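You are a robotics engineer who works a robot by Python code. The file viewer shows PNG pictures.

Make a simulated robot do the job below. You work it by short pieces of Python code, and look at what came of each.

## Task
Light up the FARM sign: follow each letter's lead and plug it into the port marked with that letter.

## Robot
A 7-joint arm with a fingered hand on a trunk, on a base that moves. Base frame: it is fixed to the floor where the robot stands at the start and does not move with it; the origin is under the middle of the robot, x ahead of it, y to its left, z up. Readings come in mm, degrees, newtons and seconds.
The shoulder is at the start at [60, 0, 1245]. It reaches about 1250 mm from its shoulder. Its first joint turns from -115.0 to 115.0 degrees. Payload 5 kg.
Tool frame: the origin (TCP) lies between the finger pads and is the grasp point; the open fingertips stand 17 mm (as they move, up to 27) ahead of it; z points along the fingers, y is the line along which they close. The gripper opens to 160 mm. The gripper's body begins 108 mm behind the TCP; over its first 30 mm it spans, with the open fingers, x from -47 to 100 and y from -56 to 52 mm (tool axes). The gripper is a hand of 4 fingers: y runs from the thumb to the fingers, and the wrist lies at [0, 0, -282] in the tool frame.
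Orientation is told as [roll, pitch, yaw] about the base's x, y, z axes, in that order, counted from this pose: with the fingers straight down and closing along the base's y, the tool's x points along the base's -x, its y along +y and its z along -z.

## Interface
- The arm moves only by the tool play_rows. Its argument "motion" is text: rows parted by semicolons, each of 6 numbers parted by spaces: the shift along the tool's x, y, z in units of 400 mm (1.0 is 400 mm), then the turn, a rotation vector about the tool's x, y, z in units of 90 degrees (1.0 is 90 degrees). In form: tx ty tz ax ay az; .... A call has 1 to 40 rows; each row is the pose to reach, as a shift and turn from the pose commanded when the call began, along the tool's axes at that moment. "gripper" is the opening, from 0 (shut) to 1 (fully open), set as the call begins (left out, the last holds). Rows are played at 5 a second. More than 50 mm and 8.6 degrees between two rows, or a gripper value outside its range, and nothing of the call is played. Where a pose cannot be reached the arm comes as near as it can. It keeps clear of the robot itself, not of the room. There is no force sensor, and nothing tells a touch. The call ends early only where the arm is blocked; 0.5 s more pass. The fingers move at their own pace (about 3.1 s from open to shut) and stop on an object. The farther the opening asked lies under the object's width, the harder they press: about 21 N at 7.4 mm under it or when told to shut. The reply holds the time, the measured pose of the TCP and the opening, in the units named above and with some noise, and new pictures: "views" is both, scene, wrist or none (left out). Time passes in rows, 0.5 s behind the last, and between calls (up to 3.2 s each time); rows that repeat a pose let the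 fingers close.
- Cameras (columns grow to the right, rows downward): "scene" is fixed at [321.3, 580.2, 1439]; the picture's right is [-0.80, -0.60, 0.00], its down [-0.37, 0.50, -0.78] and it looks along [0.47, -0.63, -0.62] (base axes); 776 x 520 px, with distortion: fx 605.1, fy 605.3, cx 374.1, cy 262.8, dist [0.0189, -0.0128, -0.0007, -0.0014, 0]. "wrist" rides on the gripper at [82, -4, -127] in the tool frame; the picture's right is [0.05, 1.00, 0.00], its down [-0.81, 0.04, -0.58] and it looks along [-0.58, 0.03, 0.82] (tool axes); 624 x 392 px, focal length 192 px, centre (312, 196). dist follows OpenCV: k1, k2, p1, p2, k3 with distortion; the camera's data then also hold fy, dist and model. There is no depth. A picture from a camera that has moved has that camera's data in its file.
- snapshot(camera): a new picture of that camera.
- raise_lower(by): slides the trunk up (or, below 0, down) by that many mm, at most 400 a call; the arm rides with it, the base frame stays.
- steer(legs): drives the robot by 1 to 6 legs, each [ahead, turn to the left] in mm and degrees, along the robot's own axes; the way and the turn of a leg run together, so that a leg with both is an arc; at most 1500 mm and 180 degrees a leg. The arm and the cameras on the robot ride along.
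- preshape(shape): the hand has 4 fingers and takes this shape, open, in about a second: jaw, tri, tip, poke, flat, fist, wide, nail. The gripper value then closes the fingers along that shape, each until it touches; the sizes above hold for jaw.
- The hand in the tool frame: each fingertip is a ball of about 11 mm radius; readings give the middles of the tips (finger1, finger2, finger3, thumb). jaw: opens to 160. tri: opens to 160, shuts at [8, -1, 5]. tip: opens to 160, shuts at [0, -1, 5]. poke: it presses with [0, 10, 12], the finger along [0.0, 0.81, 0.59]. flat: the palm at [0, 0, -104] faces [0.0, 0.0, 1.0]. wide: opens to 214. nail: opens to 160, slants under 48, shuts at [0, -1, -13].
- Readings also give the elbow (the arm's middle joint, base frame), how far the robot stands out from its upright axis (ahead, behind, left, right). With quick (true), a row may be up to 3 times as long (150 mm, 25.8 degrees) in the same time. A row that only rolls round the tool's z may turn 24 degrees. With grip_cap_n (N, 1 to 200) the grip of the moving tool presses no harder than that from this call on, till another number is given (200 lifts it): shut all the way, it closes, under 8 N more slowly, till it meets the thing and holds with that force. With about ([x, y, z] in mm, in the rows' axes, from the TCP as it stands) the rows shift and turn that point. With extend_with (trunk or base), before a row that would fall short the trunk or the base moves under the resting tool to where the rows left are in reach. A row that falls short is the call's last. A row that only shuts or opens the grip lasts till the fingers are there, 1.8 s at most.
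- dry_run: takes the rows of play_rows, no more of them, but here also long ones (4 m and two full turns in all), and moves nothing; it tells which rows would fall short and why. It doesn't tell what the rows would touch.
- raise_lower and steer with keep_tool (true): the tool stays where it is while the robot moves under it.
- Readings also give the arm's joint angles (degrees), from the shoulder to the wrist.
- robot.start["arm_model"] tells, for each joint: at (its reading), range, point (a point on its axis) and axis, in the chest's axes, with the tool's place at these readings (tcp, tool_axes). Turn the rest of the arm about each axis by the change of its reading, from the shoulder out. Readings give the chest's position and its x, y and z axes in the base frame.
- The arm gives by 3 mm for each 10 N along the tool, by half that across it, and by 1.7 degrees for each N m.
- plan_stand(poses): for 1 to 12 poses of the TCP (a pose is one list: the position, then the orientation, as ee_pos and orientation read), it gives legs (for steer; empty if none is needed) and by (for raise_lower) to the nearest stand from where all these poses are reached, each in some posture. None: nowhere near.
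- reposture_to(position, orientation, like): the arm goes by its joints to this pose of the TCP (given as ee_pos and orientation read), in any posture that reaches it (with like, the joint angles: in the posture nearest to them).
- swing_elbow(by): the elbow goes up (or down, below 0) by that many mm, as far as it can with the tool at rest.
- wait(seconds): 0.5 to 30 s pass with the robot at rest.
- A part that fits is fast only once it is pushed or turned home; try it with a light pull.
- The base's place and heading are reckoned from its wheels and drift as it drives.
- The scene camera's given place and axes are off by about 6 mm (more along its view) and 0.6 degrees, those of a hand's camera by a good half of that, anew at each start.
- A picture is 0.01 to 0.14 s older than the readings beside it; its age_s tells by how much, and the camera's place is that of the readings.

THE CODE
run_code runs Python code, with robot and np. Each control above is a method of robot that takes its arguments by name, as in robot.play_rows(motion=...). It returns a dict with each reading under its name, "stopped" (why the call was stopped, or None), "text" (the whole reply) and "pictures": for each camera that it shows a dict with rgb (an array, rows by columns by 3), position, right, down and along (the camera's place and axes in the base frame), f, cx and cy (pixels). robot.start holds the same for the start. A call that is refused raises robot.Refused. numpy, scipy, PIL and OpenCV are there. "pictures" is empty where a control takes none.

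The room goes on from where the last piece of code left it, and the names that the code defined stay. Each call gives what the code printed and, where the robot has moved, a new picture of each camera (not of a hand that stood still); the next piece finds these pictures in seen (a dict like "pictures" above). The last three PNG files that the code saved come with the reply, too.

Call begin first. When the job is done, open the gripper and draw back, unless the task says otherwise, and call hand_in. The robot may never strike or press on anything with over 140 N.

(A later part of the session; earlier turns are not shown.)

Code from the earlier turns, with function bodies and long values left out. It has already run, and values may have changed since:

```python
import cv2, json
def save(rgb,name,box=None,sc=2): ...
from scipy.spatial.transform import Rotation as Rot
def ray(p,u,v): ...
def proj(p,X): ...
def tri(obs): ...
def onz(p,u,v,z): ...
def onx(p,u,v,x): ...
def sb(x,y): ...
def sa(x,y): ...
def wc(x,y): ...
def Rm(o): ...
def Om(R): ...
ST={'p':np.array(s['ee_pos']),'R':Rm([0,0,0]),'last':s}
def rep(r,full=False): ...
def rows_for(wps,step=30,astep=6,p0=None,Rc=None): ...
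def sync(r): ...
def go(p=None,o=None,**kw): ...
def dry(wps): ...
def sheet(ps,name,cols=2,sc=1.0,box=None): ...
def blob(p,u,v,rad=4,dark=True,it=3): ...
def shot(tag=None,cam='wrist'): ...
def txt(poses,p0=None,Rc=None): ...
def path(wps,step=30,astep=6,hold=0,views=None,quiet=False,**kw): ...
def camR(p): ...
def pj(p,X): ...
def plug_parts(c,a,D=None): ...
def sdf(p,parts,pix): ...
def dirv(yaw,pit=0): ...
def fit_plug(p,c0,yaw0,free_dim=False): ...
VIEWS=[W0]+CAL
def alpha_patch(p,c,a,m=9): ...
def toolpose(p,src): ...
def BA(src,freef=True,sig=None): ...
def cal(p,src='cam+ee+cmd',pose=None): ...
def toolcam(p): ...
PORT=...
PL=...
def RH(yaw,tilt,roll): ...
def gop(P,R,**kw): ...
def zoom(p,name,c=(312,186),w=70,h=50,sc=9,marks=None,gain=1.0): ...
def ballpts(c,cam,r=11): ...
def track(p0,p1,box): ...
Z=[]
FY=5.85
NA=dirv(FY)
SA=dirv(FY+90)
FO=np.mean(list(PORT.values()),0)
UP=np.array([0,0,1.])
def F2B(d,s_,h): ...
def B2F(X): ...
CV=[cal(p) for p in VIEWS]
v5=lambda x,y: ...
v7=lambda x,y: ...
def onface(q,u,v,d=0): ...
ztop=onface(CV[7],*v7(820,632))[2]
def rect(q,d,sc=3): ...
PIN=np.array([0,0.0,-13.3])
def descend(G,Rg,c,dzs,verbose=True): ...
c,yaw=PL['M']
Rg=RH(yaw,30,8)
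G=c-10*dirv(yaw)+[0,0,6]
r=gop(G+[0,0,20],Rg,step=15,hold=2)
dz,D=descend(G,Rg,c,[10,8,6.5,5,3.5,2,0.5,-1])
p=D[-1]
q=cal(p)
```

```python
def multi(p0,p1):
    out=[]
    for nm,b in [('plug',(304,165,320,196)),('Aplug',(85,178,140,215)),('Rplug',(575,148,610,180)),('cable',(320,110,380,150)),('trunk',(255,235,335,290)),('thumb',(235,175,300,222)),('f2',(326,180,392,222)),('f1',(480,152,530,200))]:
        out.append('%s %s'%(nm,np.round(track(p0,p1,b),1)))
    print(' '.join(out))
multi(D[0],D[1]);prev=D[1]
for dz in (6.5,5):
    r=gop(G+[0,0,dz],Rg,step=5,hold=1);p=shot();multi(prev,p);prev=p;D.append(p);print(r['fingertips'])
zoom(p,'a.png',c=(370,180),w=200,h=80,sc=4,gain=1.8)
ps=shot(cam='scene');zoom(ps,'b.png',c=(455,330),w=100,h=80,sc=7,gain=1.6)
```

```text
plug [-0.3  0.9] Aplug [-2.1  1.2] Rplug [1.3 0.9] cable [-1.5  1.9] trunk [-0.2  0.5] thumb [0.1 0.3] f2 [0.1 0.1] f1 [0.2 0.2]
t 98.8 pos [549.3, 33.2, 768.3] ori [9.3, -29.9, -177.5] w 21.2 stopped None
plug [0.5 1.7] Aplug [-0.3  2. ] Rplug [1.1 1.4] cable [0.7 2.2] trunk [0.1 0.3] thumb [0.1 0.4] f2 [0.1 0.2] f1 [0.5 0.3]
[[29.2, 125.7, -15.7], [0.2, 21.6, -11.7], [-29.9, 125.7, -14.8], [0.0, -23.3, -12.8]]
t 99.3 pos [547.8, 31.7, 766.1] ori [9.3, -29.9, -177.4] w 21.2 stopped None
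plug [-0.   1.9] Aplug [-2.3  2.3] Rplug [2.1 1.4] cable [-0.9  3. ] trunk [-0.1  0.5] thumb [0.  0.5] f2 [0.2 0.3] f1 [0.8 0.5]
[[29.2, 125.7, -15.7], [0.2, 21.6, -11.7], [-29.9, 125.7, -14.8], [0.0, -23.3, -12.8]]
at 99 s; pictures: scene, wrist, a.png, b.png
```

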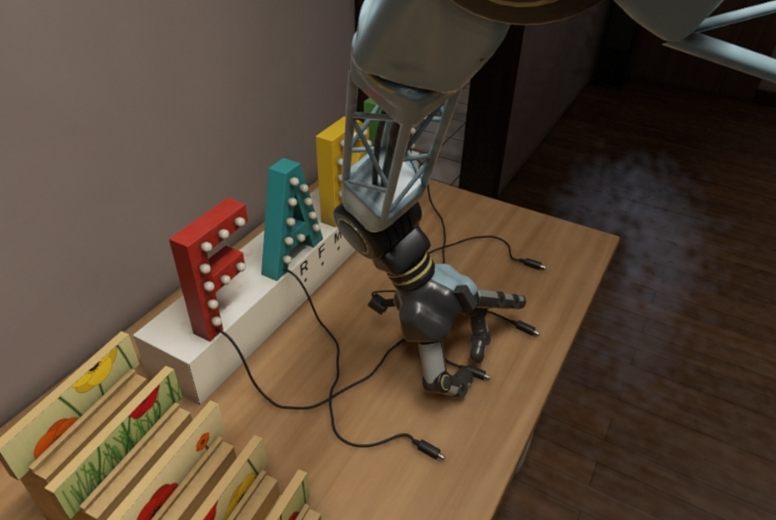

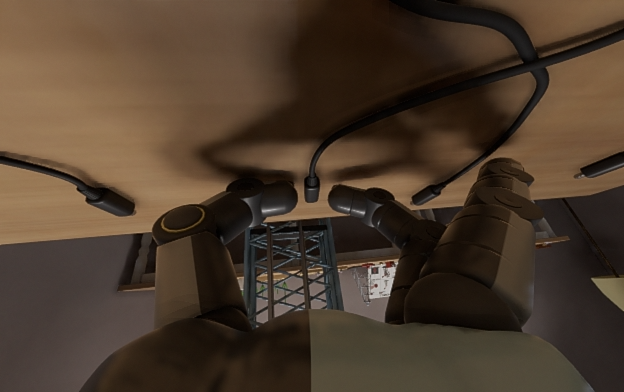

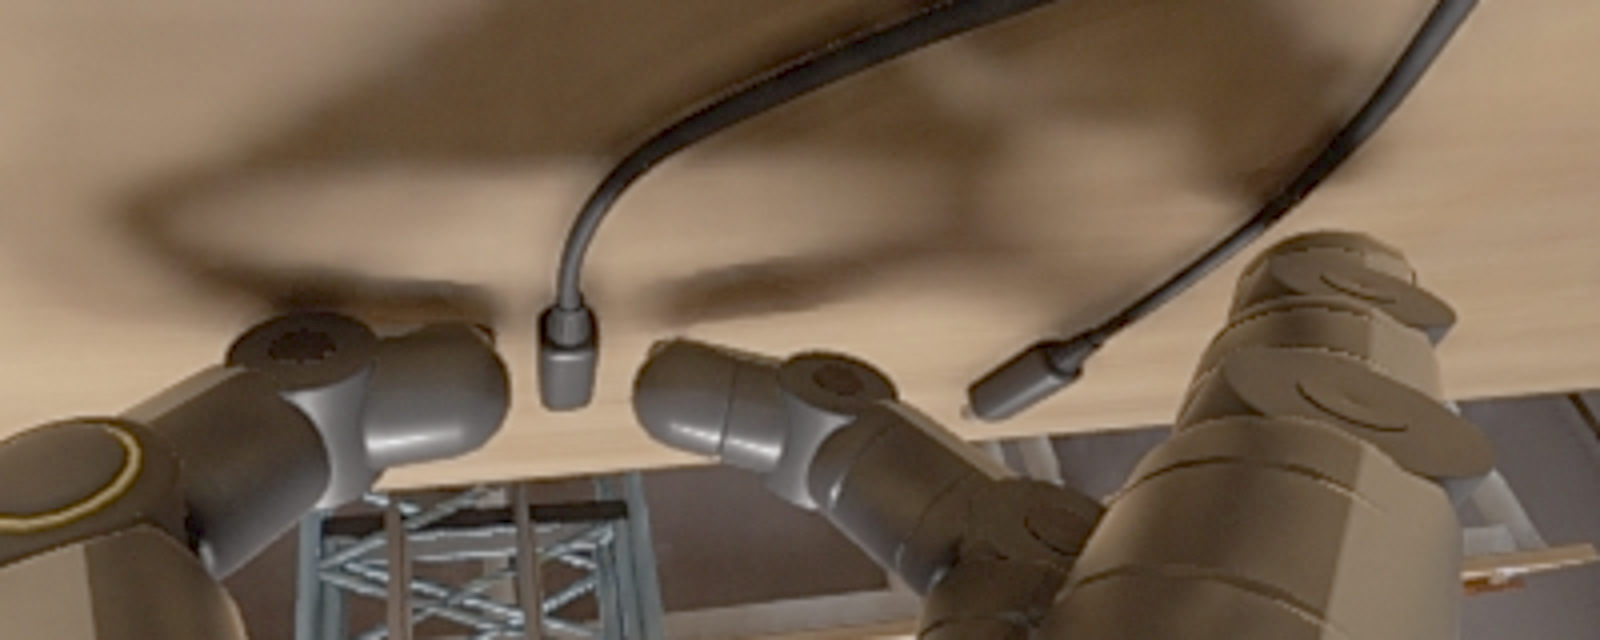

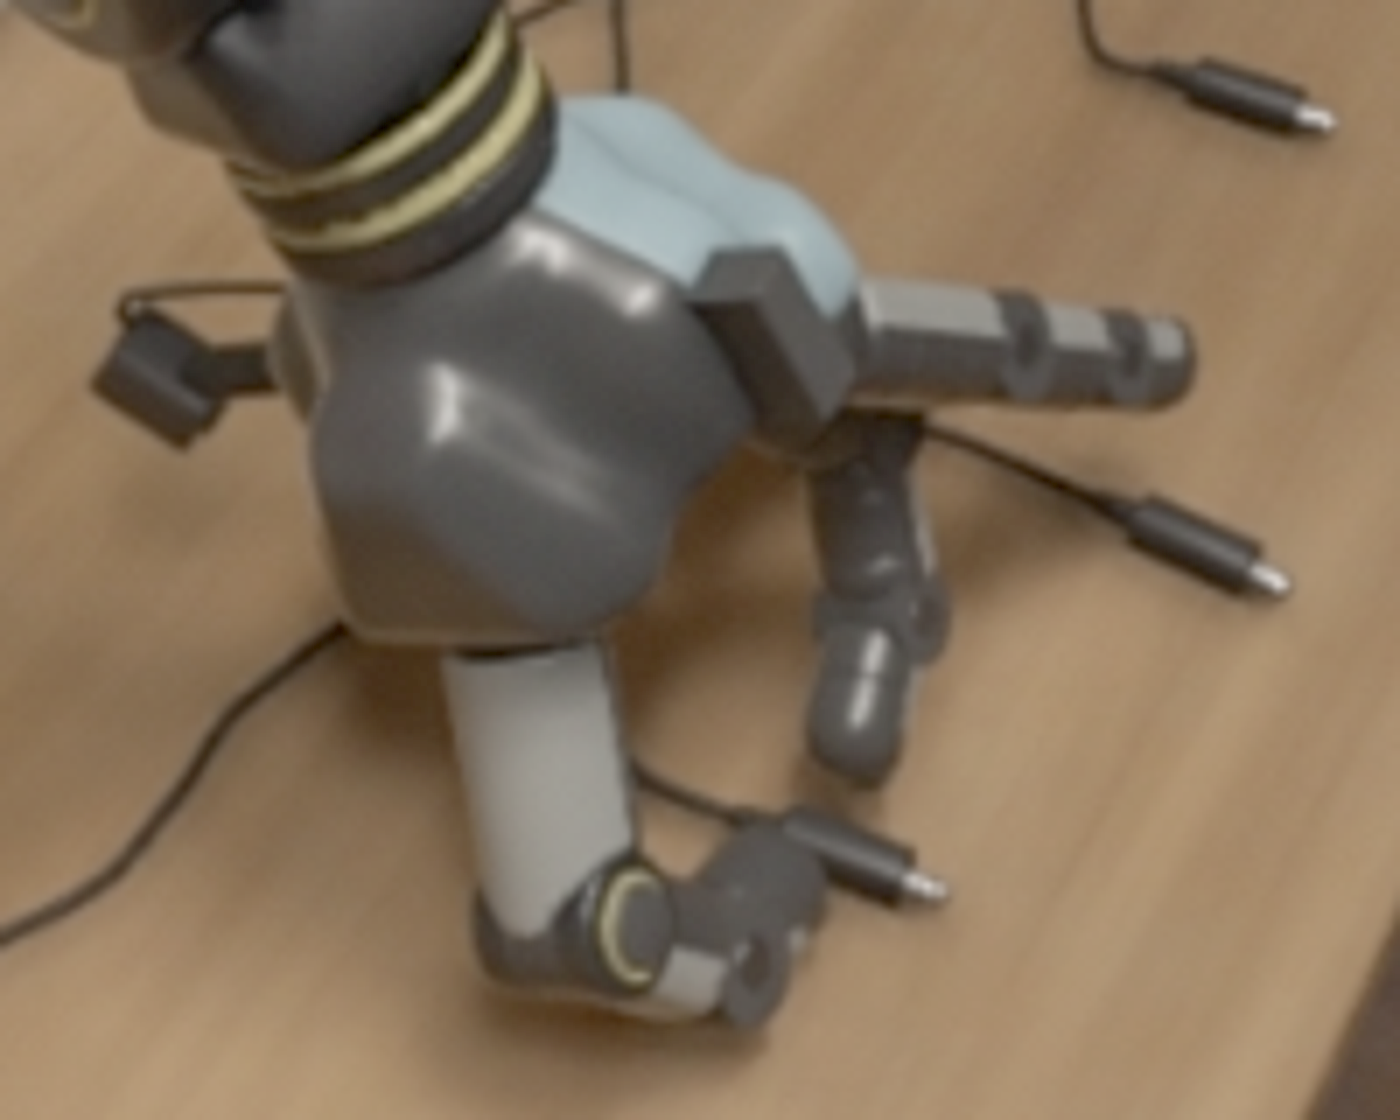

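```python
for dz in (3.5,2,0.5,-1):
    r=gop(G+[0,0,dz],Rg,step=5,hold=1);p=shot();multi(prev,p);tr=track(prev,p,(304,165,320,196));prev=p;D.append(p);print(r['fingertips'])
    if tr[1]<0.7 and dz<3: break
zoom(p,'a.png',c=(312,192),gain=1.8)
```

```text
t 99.8 pos [547.6, 32.3, 763.6] ori [9.3, -29.9, -177.4] w 21.3 stopped None
plug [0.4 0.9] Aplug [-0.4  1.2] Rplug [0.9 0.9] cable [-0.1  1.6] trunk [0.  0.3] thumb [0.  0.2] f2 [0.1 0.2] f1 [0.6 0.3]
[[29.2, 125.7, -15.7], [0.2, 21.6, -11.7], [-29.9, 125.7, -14.8], [0.0, -23.3, -12.8]]
t 100.3 pos [548.8, 32.2, 764.1] ori [9.2, -29.7, -177.1] w 21.6 stopped None
plug [-0.1  1.7] Aplug [1.  1.3] Rplug [-1.1  1.9] cable [0.9 1.6] trunk [-0.2  0.2] thumb [0.5 0.4] f2 [0.2 0.3] f1 [0.5 0.2]
[[29.2, 125.7, -15.7], [0.2, 21.6, -11.7], [-29.9, 125.7, -14.8], [0.1, -22.9, -14.3]]
t 101.0 pos [548.9, 32.4, 763.7] ori [8.9, -29.9, -177.0] w 22.3 stopped None
plug [0.4 0.6] Aplug [0.5 0.1] Rplug [0.6 1.4] cable [0.1 1.2] trunk [-0.1  0.3] thumb [0.3 0.2] f2 [0.2 0.2] f1 [0.7 0.3]
[[29.2, 125.7, -15.7], [0.2, 21.6, -11.7], [-29.9, 125.7, -14.8], [-0.5, -23.2, -15.3]]
at 101 s; pictures: scene, wrist, a.png
```

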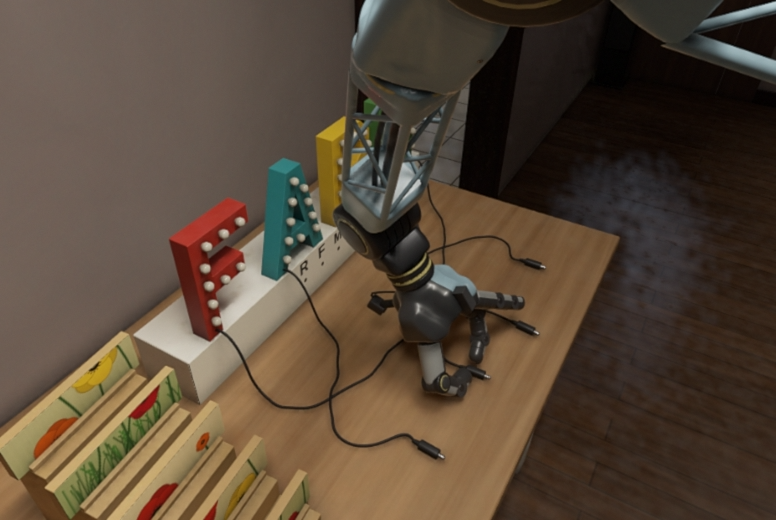

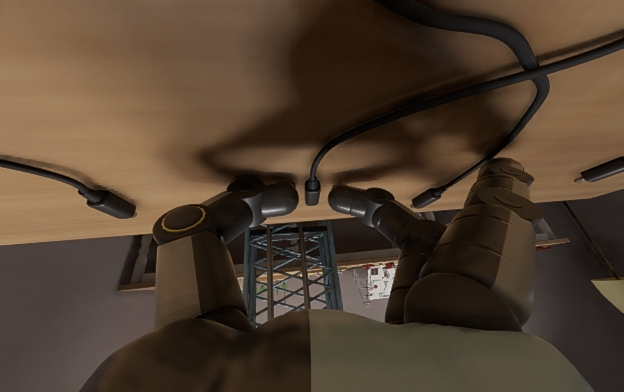

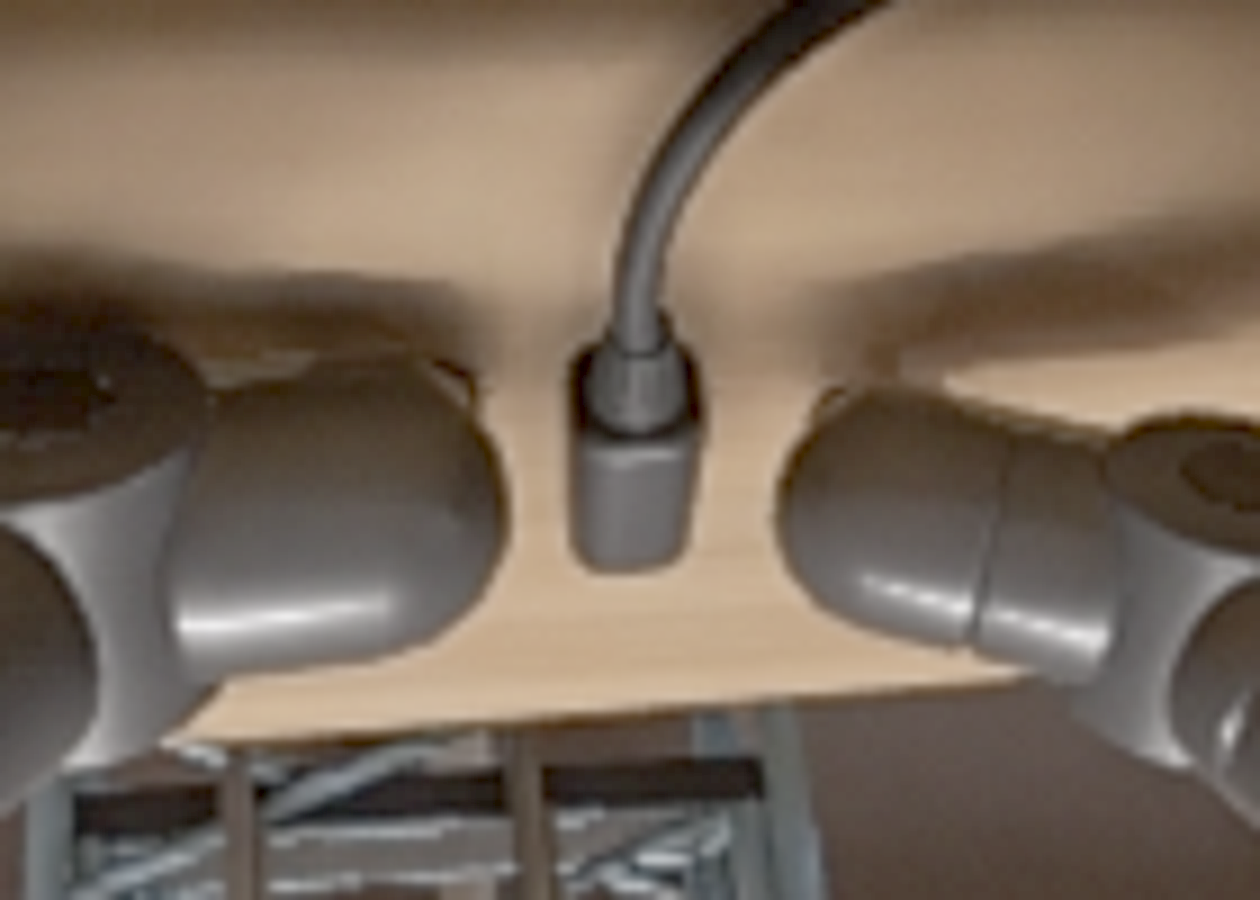

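```python
r=go(gripper=0,grip_cap_n=5,hold=10);print(r['fingertips']);p1=shot();s1=shot(cam='scene')
r=gop(G+[0,0,12],Rg,step=4,hold=2);print(r['fingertips']);p2=shot();s2=shot(cam='scene')
r=robot.wait(seconds=2);rep(r);ST['last']=r;p3=shot()
sheet([zoom(x,None,c=(312,192),w=50,h=35,sc=7,gain=1.8) for x in (p,p1,p2,p3)],'a.png')
sheet([zoom(x,None,c=(470,365),w=50,h=35,sc=7,gain=1.5) for x in (s1,s2)],'b.png')
```

```text
t 104.2 pos [550.2, 32.9, 763.0] ori [10.0, -29.5, -177.7] w 5.6 stopped None
[[29.6, 110.5, -3.0], [0.5, 11.4, -11.8], [-29.4, 99.2, 1.6], [0.0, -16.3, -13.9]]
t 105.5 pos [548.5, 31.6, 773.2] ori [9.4, -29.8, -177.4] w 5.1 stopped None
[[30.6, 108.8, -1.7], [0.5, 11.4, -11.8], [-29.8, 108.6, -2.7], [0.0, -16.3, -13.9]]
t 107.5 pos [548.5, 31.6, 773.1] ori [9.4, -29.8, -177.4] w 5.1 stopped None
at 108 s; pictures: scene, wrist, a.png, b.png
```

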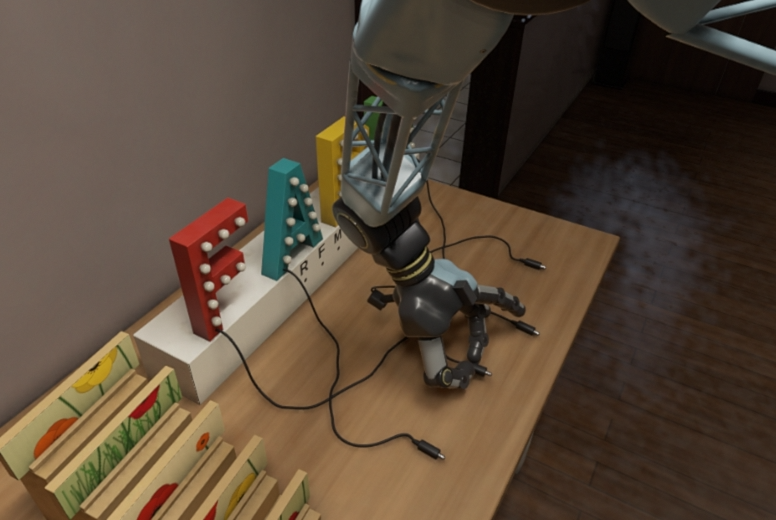

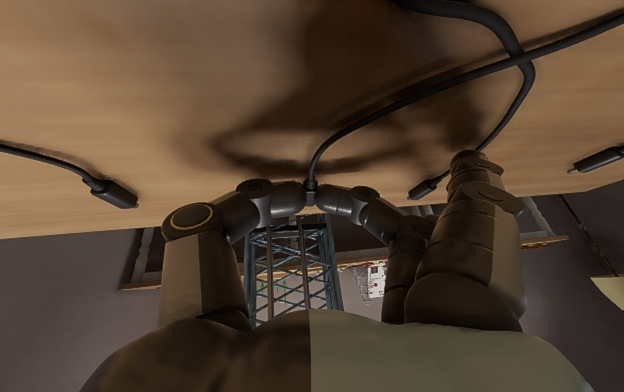

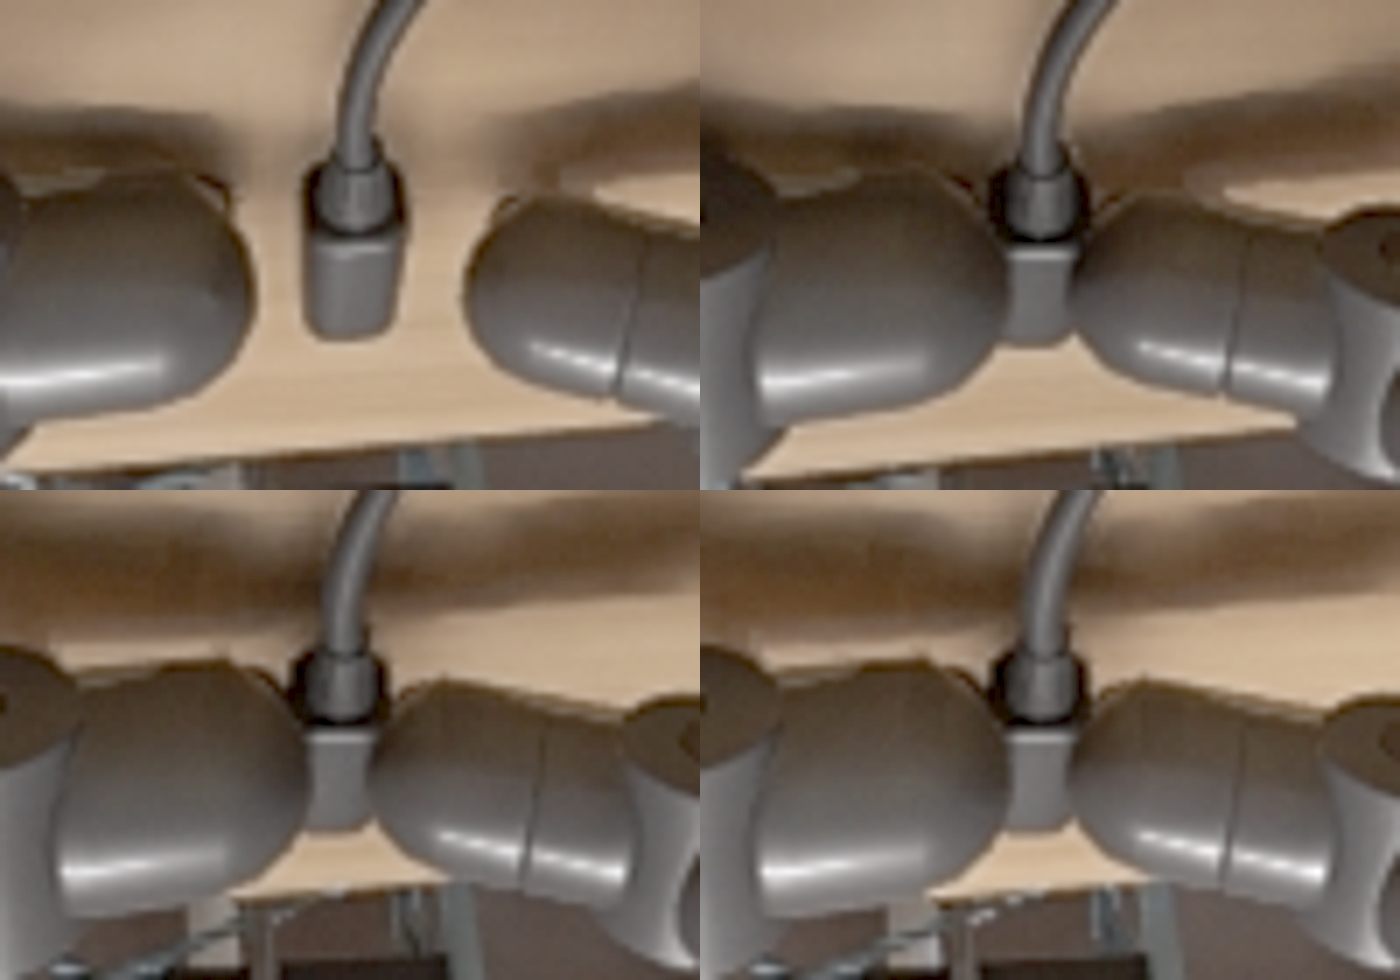

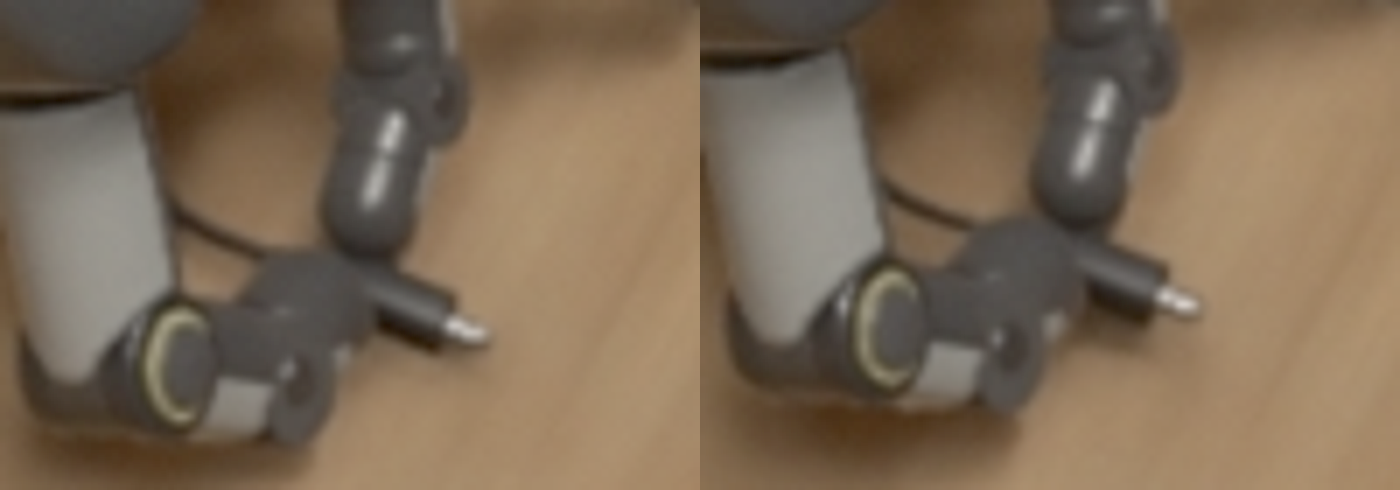

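```python
r=gop(G+[0,0,20],Rg,step=4,hold=1)
Z=[]
for cap in (5,3,8,12,5):
    r=go(gripper=0,grip_cap_n=cap,hold=10,quiet=True);print(cap,r['grip_width'],r['fingertips']);Z.append(shot())
    if r['grip_width']<1: break
sheet([zoom(x,None,c=(312,192),w=50,h=35,sc=7,gain=1.8) for x in Z],'a.png')
```

```text
t 108.3 pos [548.9, 32.1, 781.2] ori [9.4, -29.8, -177.4] w 5.1 stopped None
5 4.7 [[30.1, 110.5, -4.2], [-0.7, 11.7, -11.1], [-30.1, 110.1, -3.6], [0.0, -16.3, -13.9]]
3 2.8 [[30.1, 110.5, -4.2], [0.3, 11.4, -10.8], [-30.1, 110.1, -3.6], [0.0, -16.3, -13.9]]
8 3.1 [[30.5, 108.1, -2.0], [-0.4, 11.1, -11.8], [-30.3, 107.5, -2.4], [0.0, -16.3, -13.9]]
12 3.1 [[29.9, 97.5, 2.5], [-0.4, 11.1, -11.8], [-29.4, 97.8, 3.0], [0.0, -16.3, -13.9]]
5 3.1 [[30.1, 110.4, -4.5], [-0.4, 11.1, -11.8], [-30.0, 109.2, -2.9], [0.0, -16.3, -13.9]]
at 120 s; pictures: scene, wrist, a.png
```

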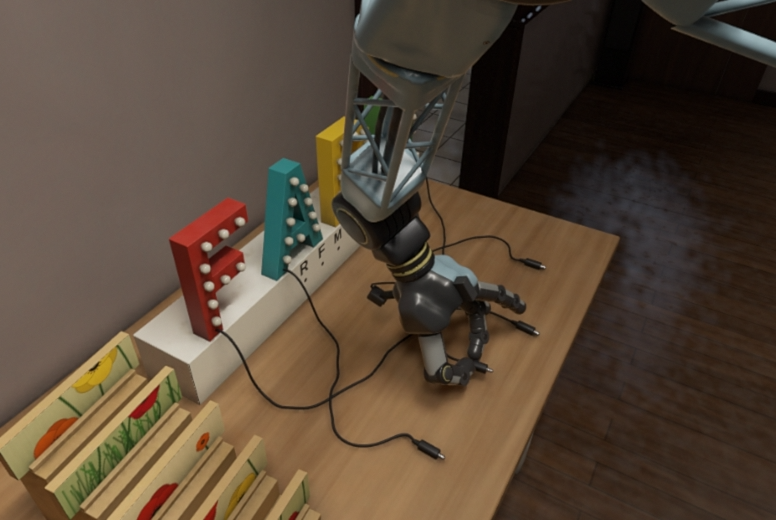

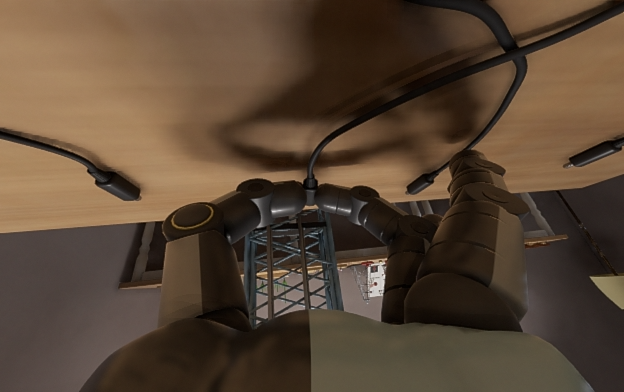

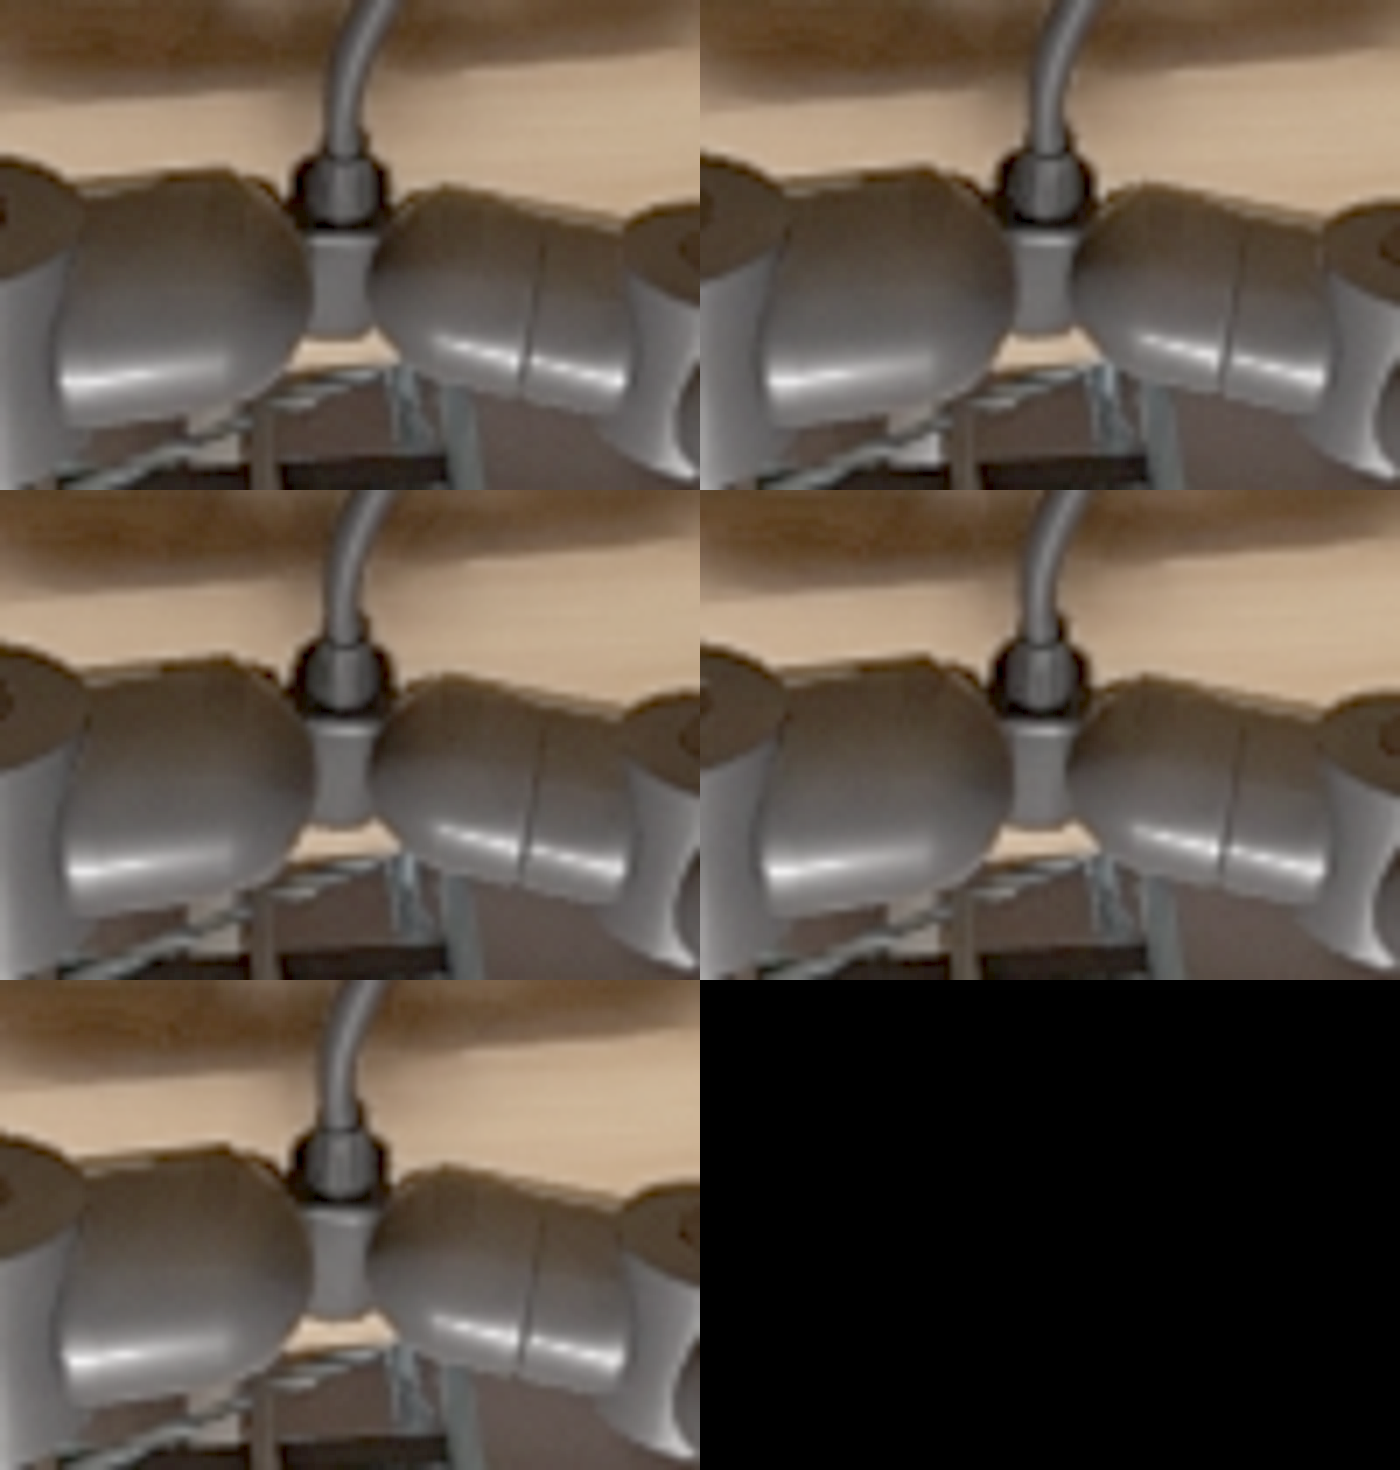

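```python
r=gop(G+[0,0,4],Rg,step=4,hold=1);p1=shot()
r=go(gripper=22/160,hold=6);p2=shot()
r=gop(G+[0,0,50],Rg,step=10,hold=1);p=shot();print(fit_plug(cal(p),c,yaw))
# side finger geometry from the wrist picture (hinge faces at x=+42)
tcam=toolcam(Z[-1])
zoom(Z[-1],'a.png',c=(440,230),w=130,h=100,sc=5,gain=2)
sheet([rect(CV[5],3),rect(CV[7],3)],'b.png',cols=1)
```

```text
t 121.0 pos [549.4, 32.5, 766.5] ori [9.4, -29.9, -177.5] w 3.5 stopped None
t 123.6 pos [549.8, 32.0, 766.3] ori [9.2, -29.8, -177.3] w 22.5 stopped None
t 125.1 pos [549.2, 31.4, 810.6] ori [9.2, -29.7, -177.3] w 21.8 stopped None
(array([545.54,  33.14, 767.  ]), np.float64(187.34820161093361), np.float64(0.15601189642009664), array([], dtype=float64))
at 125 s; pictures: scene, wrist, a.png, b.png
```

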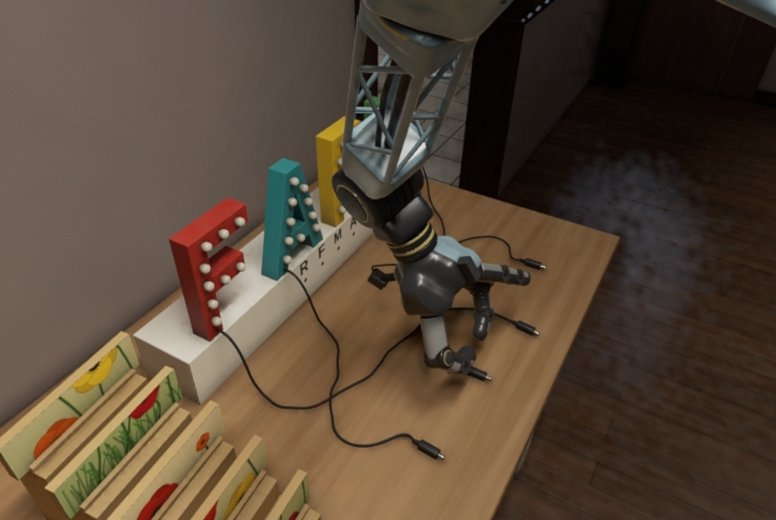

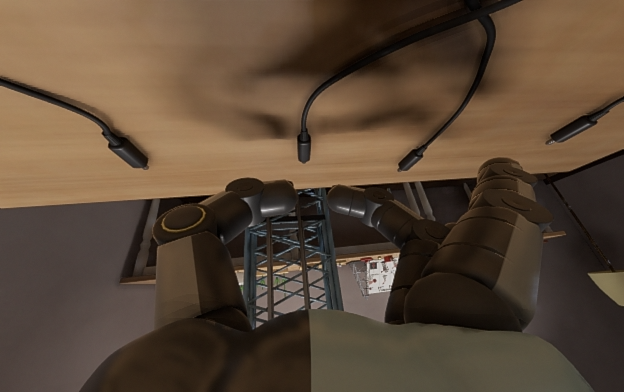

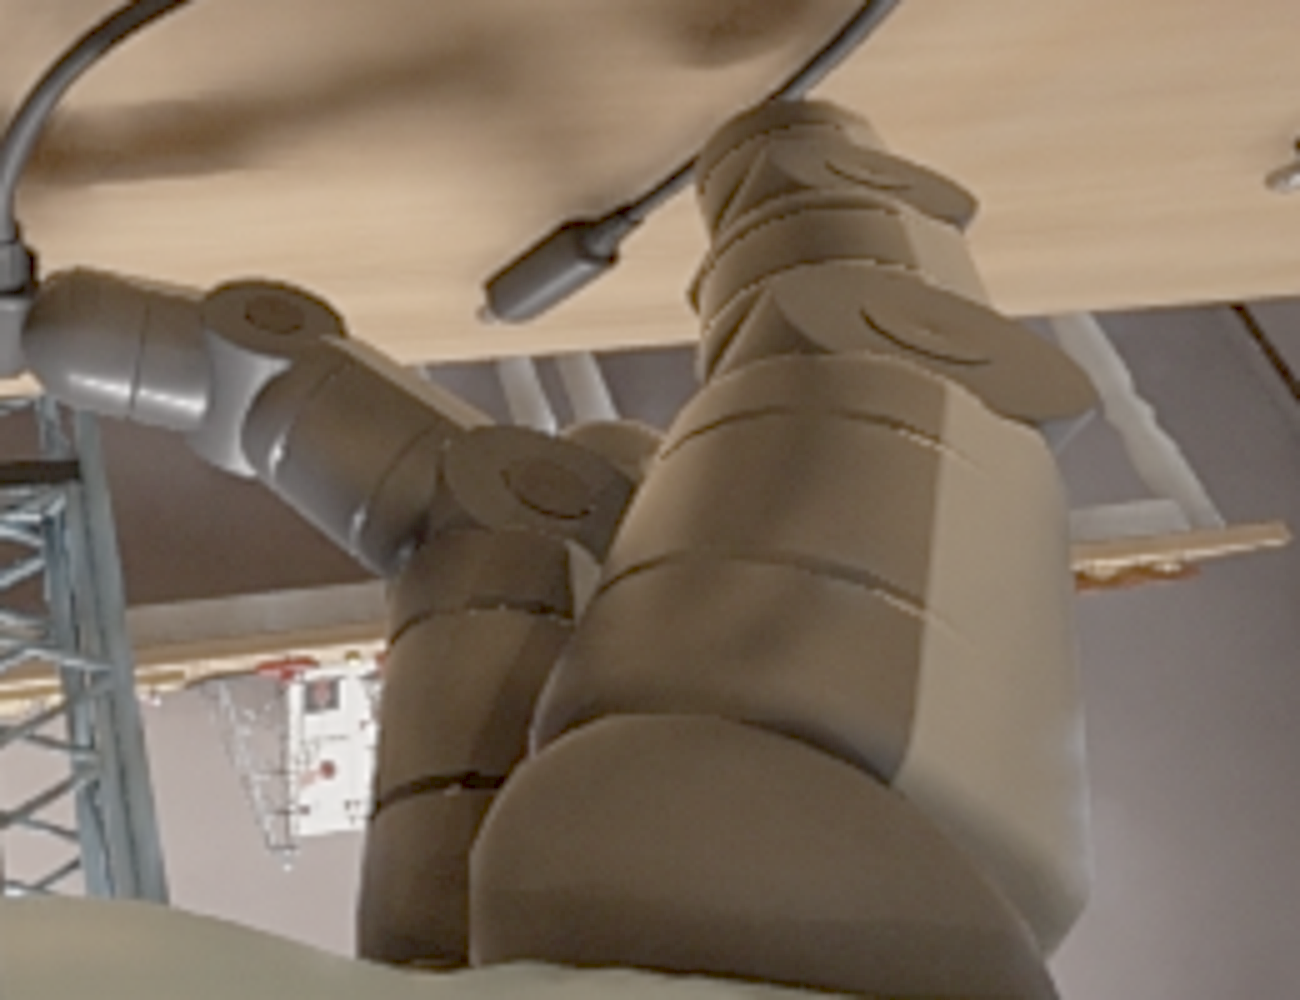

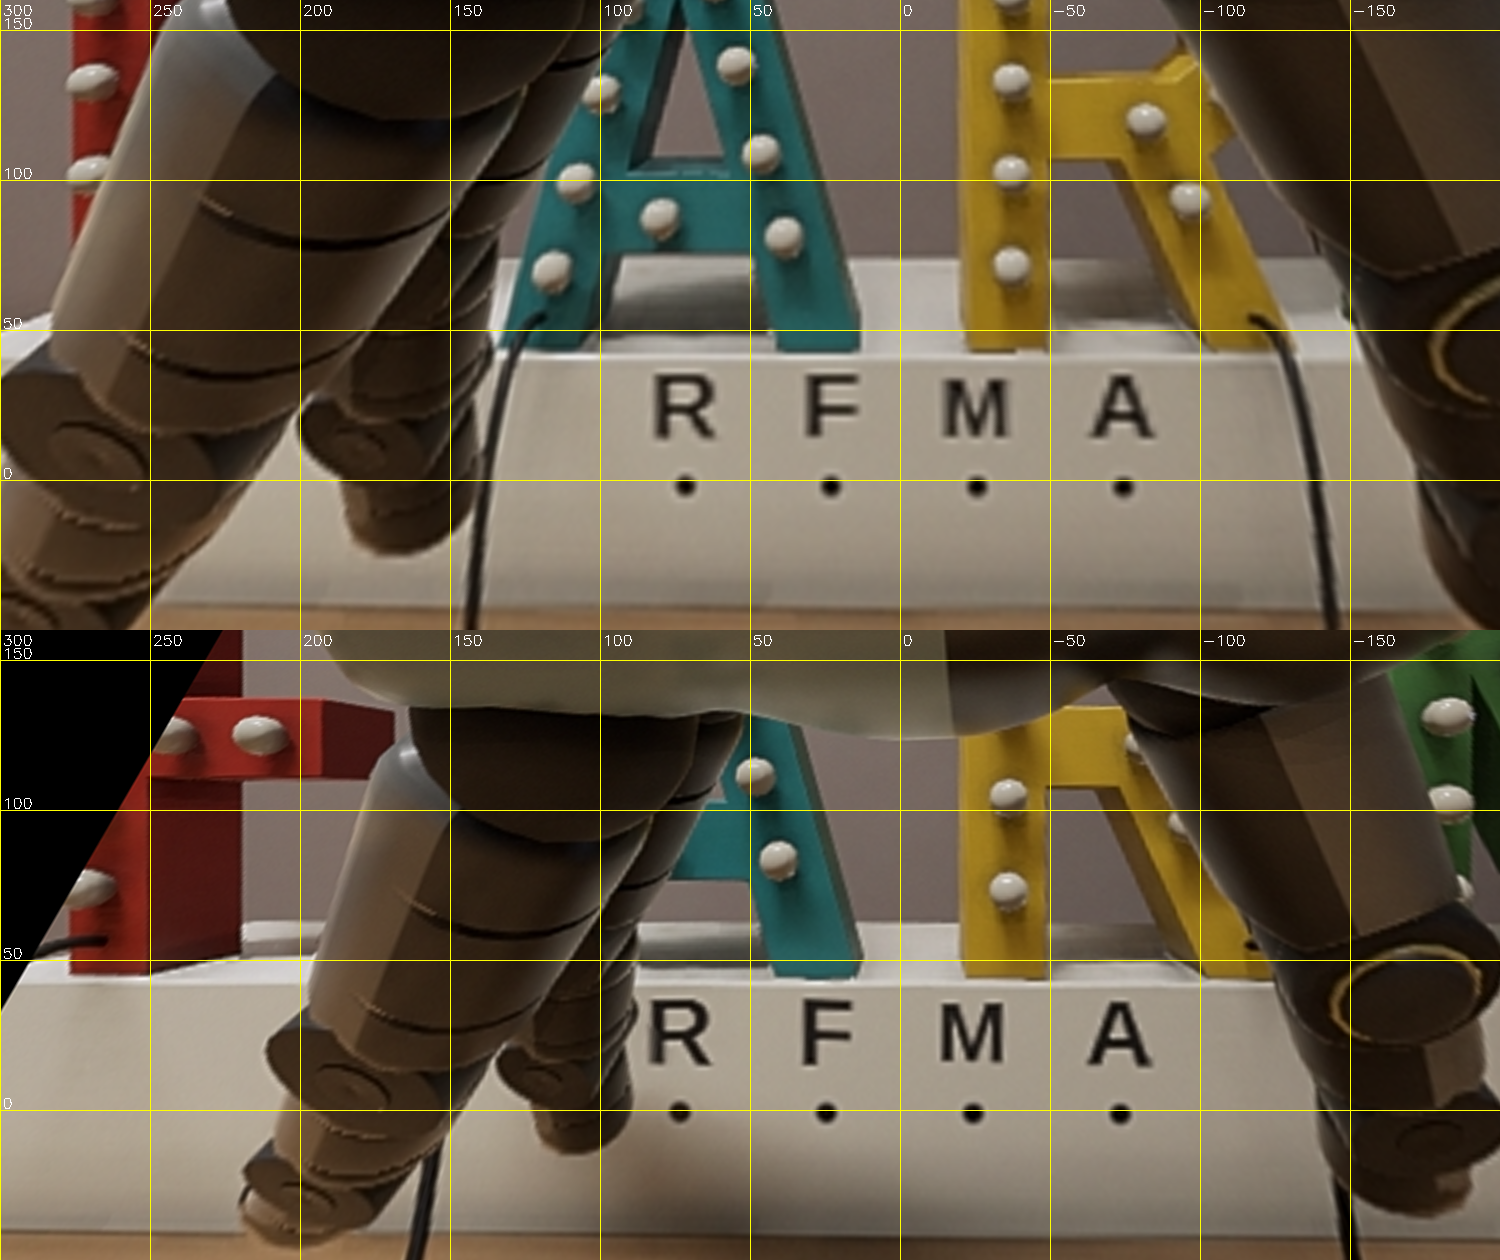

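```python
for nm,uv,x in [('f1 DIP',(484,164),41),('f1 PIP',(495,197),42),('f2 DIP',(364,193),11),('f2 PIP',(420,228),12),('th IP',(254,186),13),('th MCP',(193,216),14)]:
    print(nm,onx(tcam,*uv,x))
from matplotlib.path import Path as MP
BULB=np.array([(116,70),(108,99),(100,129),(91,158),(80,87),(39,82),(47,111),(55,140),(63,168),(-36,72),(-36,103),(-36,134),(-36,165),(-96,94),(-82,120),(213,126),(242,126),(268,75),(268,103),(268,134),(-182,72),(-182,102),(-182,131)],float)
POLY=[[(136,41),(108,41),(98,74),(50,74),(42,41),(14,41),(58,215),(90,215)],[(-21,41),(-50,41),(-50,108),(-75,108),(-107,41),(-135,41),(-105,108),(-135,150),(-120,215),(-21,215)],
      [(250,41),(280,41),(280,215),(175,215),(175,188),(250,188),(250,138),(195,138),(195,110),(250,110)],[(-168,41),(-310,41),(-310,215),(-168,215)]]
def polyd(P,pts):
    P=np.array(P,float);Q=np.roll(P,-1,0);e=Q-P
    t=np.clip(((pts[:,None]-P)*e).sum(2)/(e*e).sum(1),0,1);d=np.linalg.norm(pts[:,None]-P-t[...,None]*e,axis=2).min(1)
    return np.where(MP(P).contains_points(pts),0,d)
def sign_d(Pf):
    d,h=Pf[:,0],Pf[:,2];sh=Pf[:,1:]
    a=np.where((d>0)&(h<41),-np.minimum(d,41-h),np.hypot(np.maximum(-d,0),np.maximum(h-41,0)))
    pd=np.min([polyd(P,sh) for P in POLY],0);b=np.where(pd>0,np.hypot(pd,np.maximum(7.5-d,0)),7.5-d)
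    c_=np.sqrt(((sh[:,None]-BULB)**2).sum(2)+(d[:,None]-2)**2).min(1)-6.5
    return np.stack([a,b,c_,h+41],1)
def chain(pts,rs,n=6):
    o=[]
    for i in range(len(pts)-1):
        for t in np.linspace(0,1,n): o.append(np.r_[np.array(pts[i])*(1-t)+np.array(pts[i+1])*t,rs[i]*(1-t)+rs[i+1]*t])
    return np.array(o)
def hand(sq=1):
    tip=np.array([109,-3.]) if sq==1 else (np.array([96,3.]) if sq==2 else np.array([125,-15.]))
    base=np.array([36,-112.]);rot=lambda v:base+Rot.from_euler('z',np.arctan2(*(tip-base)[::-1])-np.arctan2(109,73)).as_matrix()[:2,:2]@(np.array(v)-base)
    f=lambda x:chain([np.r_[x,tip],np.r_[x,rot([102,-22])],np.r_[x,rot([79,-56])],np.r_[x,base]],[11,12.5,13.5,14])
    palm=np.array([(-47,y,z,3) for y in (-30,0,25,50) for z in (-111,-135,-165)],float)
    return np.vstack([f(-30),f(30),palm])
def clear(port,tilt,roll,dyaw,ahead,sq=1):
    R=RH(FY+dyaw,tilt,roll);up=Rot.from_rotvec(NA*np.radians(roll)).apply(UP)
    P=PORT[port]-ahead*dirv(FY+dyaw)+6.5*up
    H=hand(sq);X=P+(H[:,:3]-PIN)@R.T
    return (sign_d(B2F(X))-H[:,3:]).min(0)
for port in 'RFMA':
  for tilt in (20,26,32):
    print(port,tilt,' '.join('%d:%.0f/%.0f'%(ro,clear(port,tilt,ro,3,21).min(),clear(port,tilt,ro,6,25).min()) for ro in range(15,60,4)))
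```

```text
f1 DIP [ 41.    98.77 -28.23]
f1 PIP [ 42.    75.88 -64.37]
f2 DIP [ 11.    35.98 -19.84]
f2 PIP [ 12.    59.86 -53.8 ]
th IP [ 13.   -40.47 -20.39]
th MCP [ 14.   -64.59 -53.77]
Traceback (most recent call last):
  File "code28", line 4, in <module>
    from matplotlib.path import Path as MP
ModuleNotFoundError: No module named 'matplotlib'
at 125 s; pictures: none, as the robot has not moved
```

```python
BULB=np.array([(116,70),(108,99),(100,129),(91,158),(80,87),(39,82),(47,111),(55,140),(63,168),(-36,72),(-36,103),(-36,134),(-36,165),(-96,94),(-82,120),(213,126),(242,126),(268,75),(268,103),(268,134),(-182,72),(-182,102),(-182,131)],float)
POLY=[[(136,41),(108,41),(98,74),(50,74),(42,41),(14,41),(58,215),(90,215)],[(-21,41),(-50,41),(-50,108),(-75,108),(-107,41),(-135,41),(-105,108),(-135,150),(-120,215),(-21,215)],
      [(250,41),(280,41),(280,215),(175,215),(175,188),(250,188),(250,138),(195,138),(195,110),(250,110)],[(-168,41),(-310,41),(-310,215),(-168,215)]]
def polyd(P,pts):
    C=np.array(P,np.float32)
    return np.array([max(0,-cv2.pointPolygonTest(C,(float(a),float(b)),True)) for a,b in pts])
def sign_d(Pf):
    d,h=Pf[:,0],Pf[:,2];sh=Pf[:,1:]
    a=np.where((d>0)&(h<41),-np.minimum(d,41-h),np.hypot(np.maximum(-d,0),np.maximum(h-41,0)))
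    pd=np.min([polyd(P,sh) for P in POLY],0);b=np.where(pd>0,np.hypot(pd,np.maximum(7.5-d,0)),7.5-d)
    c_=np.sqrt(((sh[:,None]-BULB)**2).sum(2)+(d[:,None]-2)**2).min(1)-6.5
    return np.stack([a,b,c_,h+41],1)
def chain(pts,rs,n=6):
    o=[]
    for i in range(len(pts)-1):
        for t in np.linspace(0,1,n): o.append(np.r_[np.array(pts[i])*(1-t)+np.array(pts[i+1])*t,rs[i]*(1-t)+rs[i+1]*t])
    return np.array(o)
def hand(sq=1):
    tip=np.array([109,-3.]) if sq==1 else (np.array([96,3.]) if sq==2 else np.array([125,-15.]))
    base=np.array([38,-114.]);rot=lambda v:base+Rot.from_euler('z',np.arctan2(*(tip-base)[::-1])-np.arctan2(111,71)).as_matrix()[:2,:2]@(np.array(v)-base)
    f=lambda x:chain([np.r_[x,tip],np.r_[x,rot([99,-27])],np.r_[x,rot([76,-63])],np.r_[x,base]],[11,12,13,14])
    palm=np.array([(-47,y,z,3) for y in (-30,0,25,50) for z in (-111,-135,-165)],float)
    return np.vstack([f(-30),f(30),palm])
def clear(port,tilt,roll,dyaw,ahead,sq=1):
    R=RH(FY+dyaw,tilt,roll);up=Rot.from_rotvec(NA*np.radians(roll)).apply(UP)
    P=PORT[port]-ahead*dirv(FY+dyaw)+6.5*up
    H=hand(sq);X=P+(H[:,:3]-PIN)@R.T
    return (sign_d(B2F(X))-H[:,3:]).min(0)
for port in 'RFMA':
  for tilt in (20,26,32):
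    print(port,tilt,' '.join('%d:%.0f/%.0f'%(ro,clear(port,tilt,ro,3,21).min(),clear(port,tilt,ro,6,25).min()) for ro in range(15,60,4)))
```

```text
R 20 15:-16/-7 19:-10/-7 23:-3/-2 27:-3/2 31:-4/1 35:-6/-1 39:-8/-3 43:-10/-5 47:-12/-7 51:-13/-9 55:-16/-12 59:-16/-14
R 26 15:-14/-7 19:-7/-5 23:0/1 27:2/7 31:-0/5 35:-3/3 39:-5/0 43:-7/-2 47:-10/-5 51:-14/-8 55:-16/-10 59:-15/-13
R 32 15:-11/-6 19:-4/-2 23:3/4 27:6/10 31:4/9 35:1/7 39:-2/3 43:-5/0 47:-8/-3 51:-12/-7 55:-15/-10 59:-16/-12
F 20 15:-16/-7 19:-10/-7 23:-9/-3 27:-9/-5 31:-10/-8 35:-13/-9 39:-15/-8 43:-17/-10 47:-16/-11 51:-12/-12 55:-11/-11 59:-11/-6
F 26 15:-14/-7 19:-9/-5 23:-9/-3 27:-9/-6 31:-10/-10 35:-10/-8 39:-13/-7 43:-15/-9 47:-14/-11 51:-11/-11 55:-11/-9 59:-11/-5
F 32 15:-11/-6 19:-8/-2 23:-8/-3 27:-11/-7 31:-11/-9 35:-9/-5 39:-12/-5 43:-14/-8 47:-13/-10 51:-10/-10 55:-10/-6 59:-11/-5
M 20 15:-16/-7 19:-10/-7 23:-8/-2 27:-10/-3 31:-13/-6 35:-15/-8 39:-17/-10 43:-14/-11 47:-12/-12 51:-11/-10 55:-11/-5 59:-9/-5
M 26 15:-14/-7 19:-7/-5 23:-6/1 27:-8/-1 31:-10/-4 35:-13/-7 39:-15/-9 43:-14/-10 47:-11/-11 51:-11/-8 55:-11/-4 59:-6/-3
M 32 15:-11/-6 19:-4/-2 23:-2/4 27:-6/1 31:-9/-2 35:-12/-5 39:-14/-8 43:-12/-10 47:-10/-10 51:-10/-5 55:-10/-3 59:-3/-0
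A 20 15:-16/-7 19:-10/-7 23:-9/-2 27:-9/0 31:-9/-0 35:-4/1 39:-5/-1 43:-7/-3 47:-8/-5 51:-10/-7 55:-12/-10 59:-14/-12
A 26 15:-14/-6 19:-9/-5 23:-9/0 27:-9/0 31:-7/0 35:-1/3 39:-2/2 43:-5/-0 47:-8/-3 51:-11/-6 55:-13/-9 59:-14/-12
A 32 15:-11/-6 19:-8/-2 23:-8/1 27:-8/1 31:-5/2 35:1/5 39:-0/5 43:-3/2 47:-6/-2 51:-10/-5 55:-13/-9 59:-16/-12
at 125 s; pictures: none, as the robot has not moved
```

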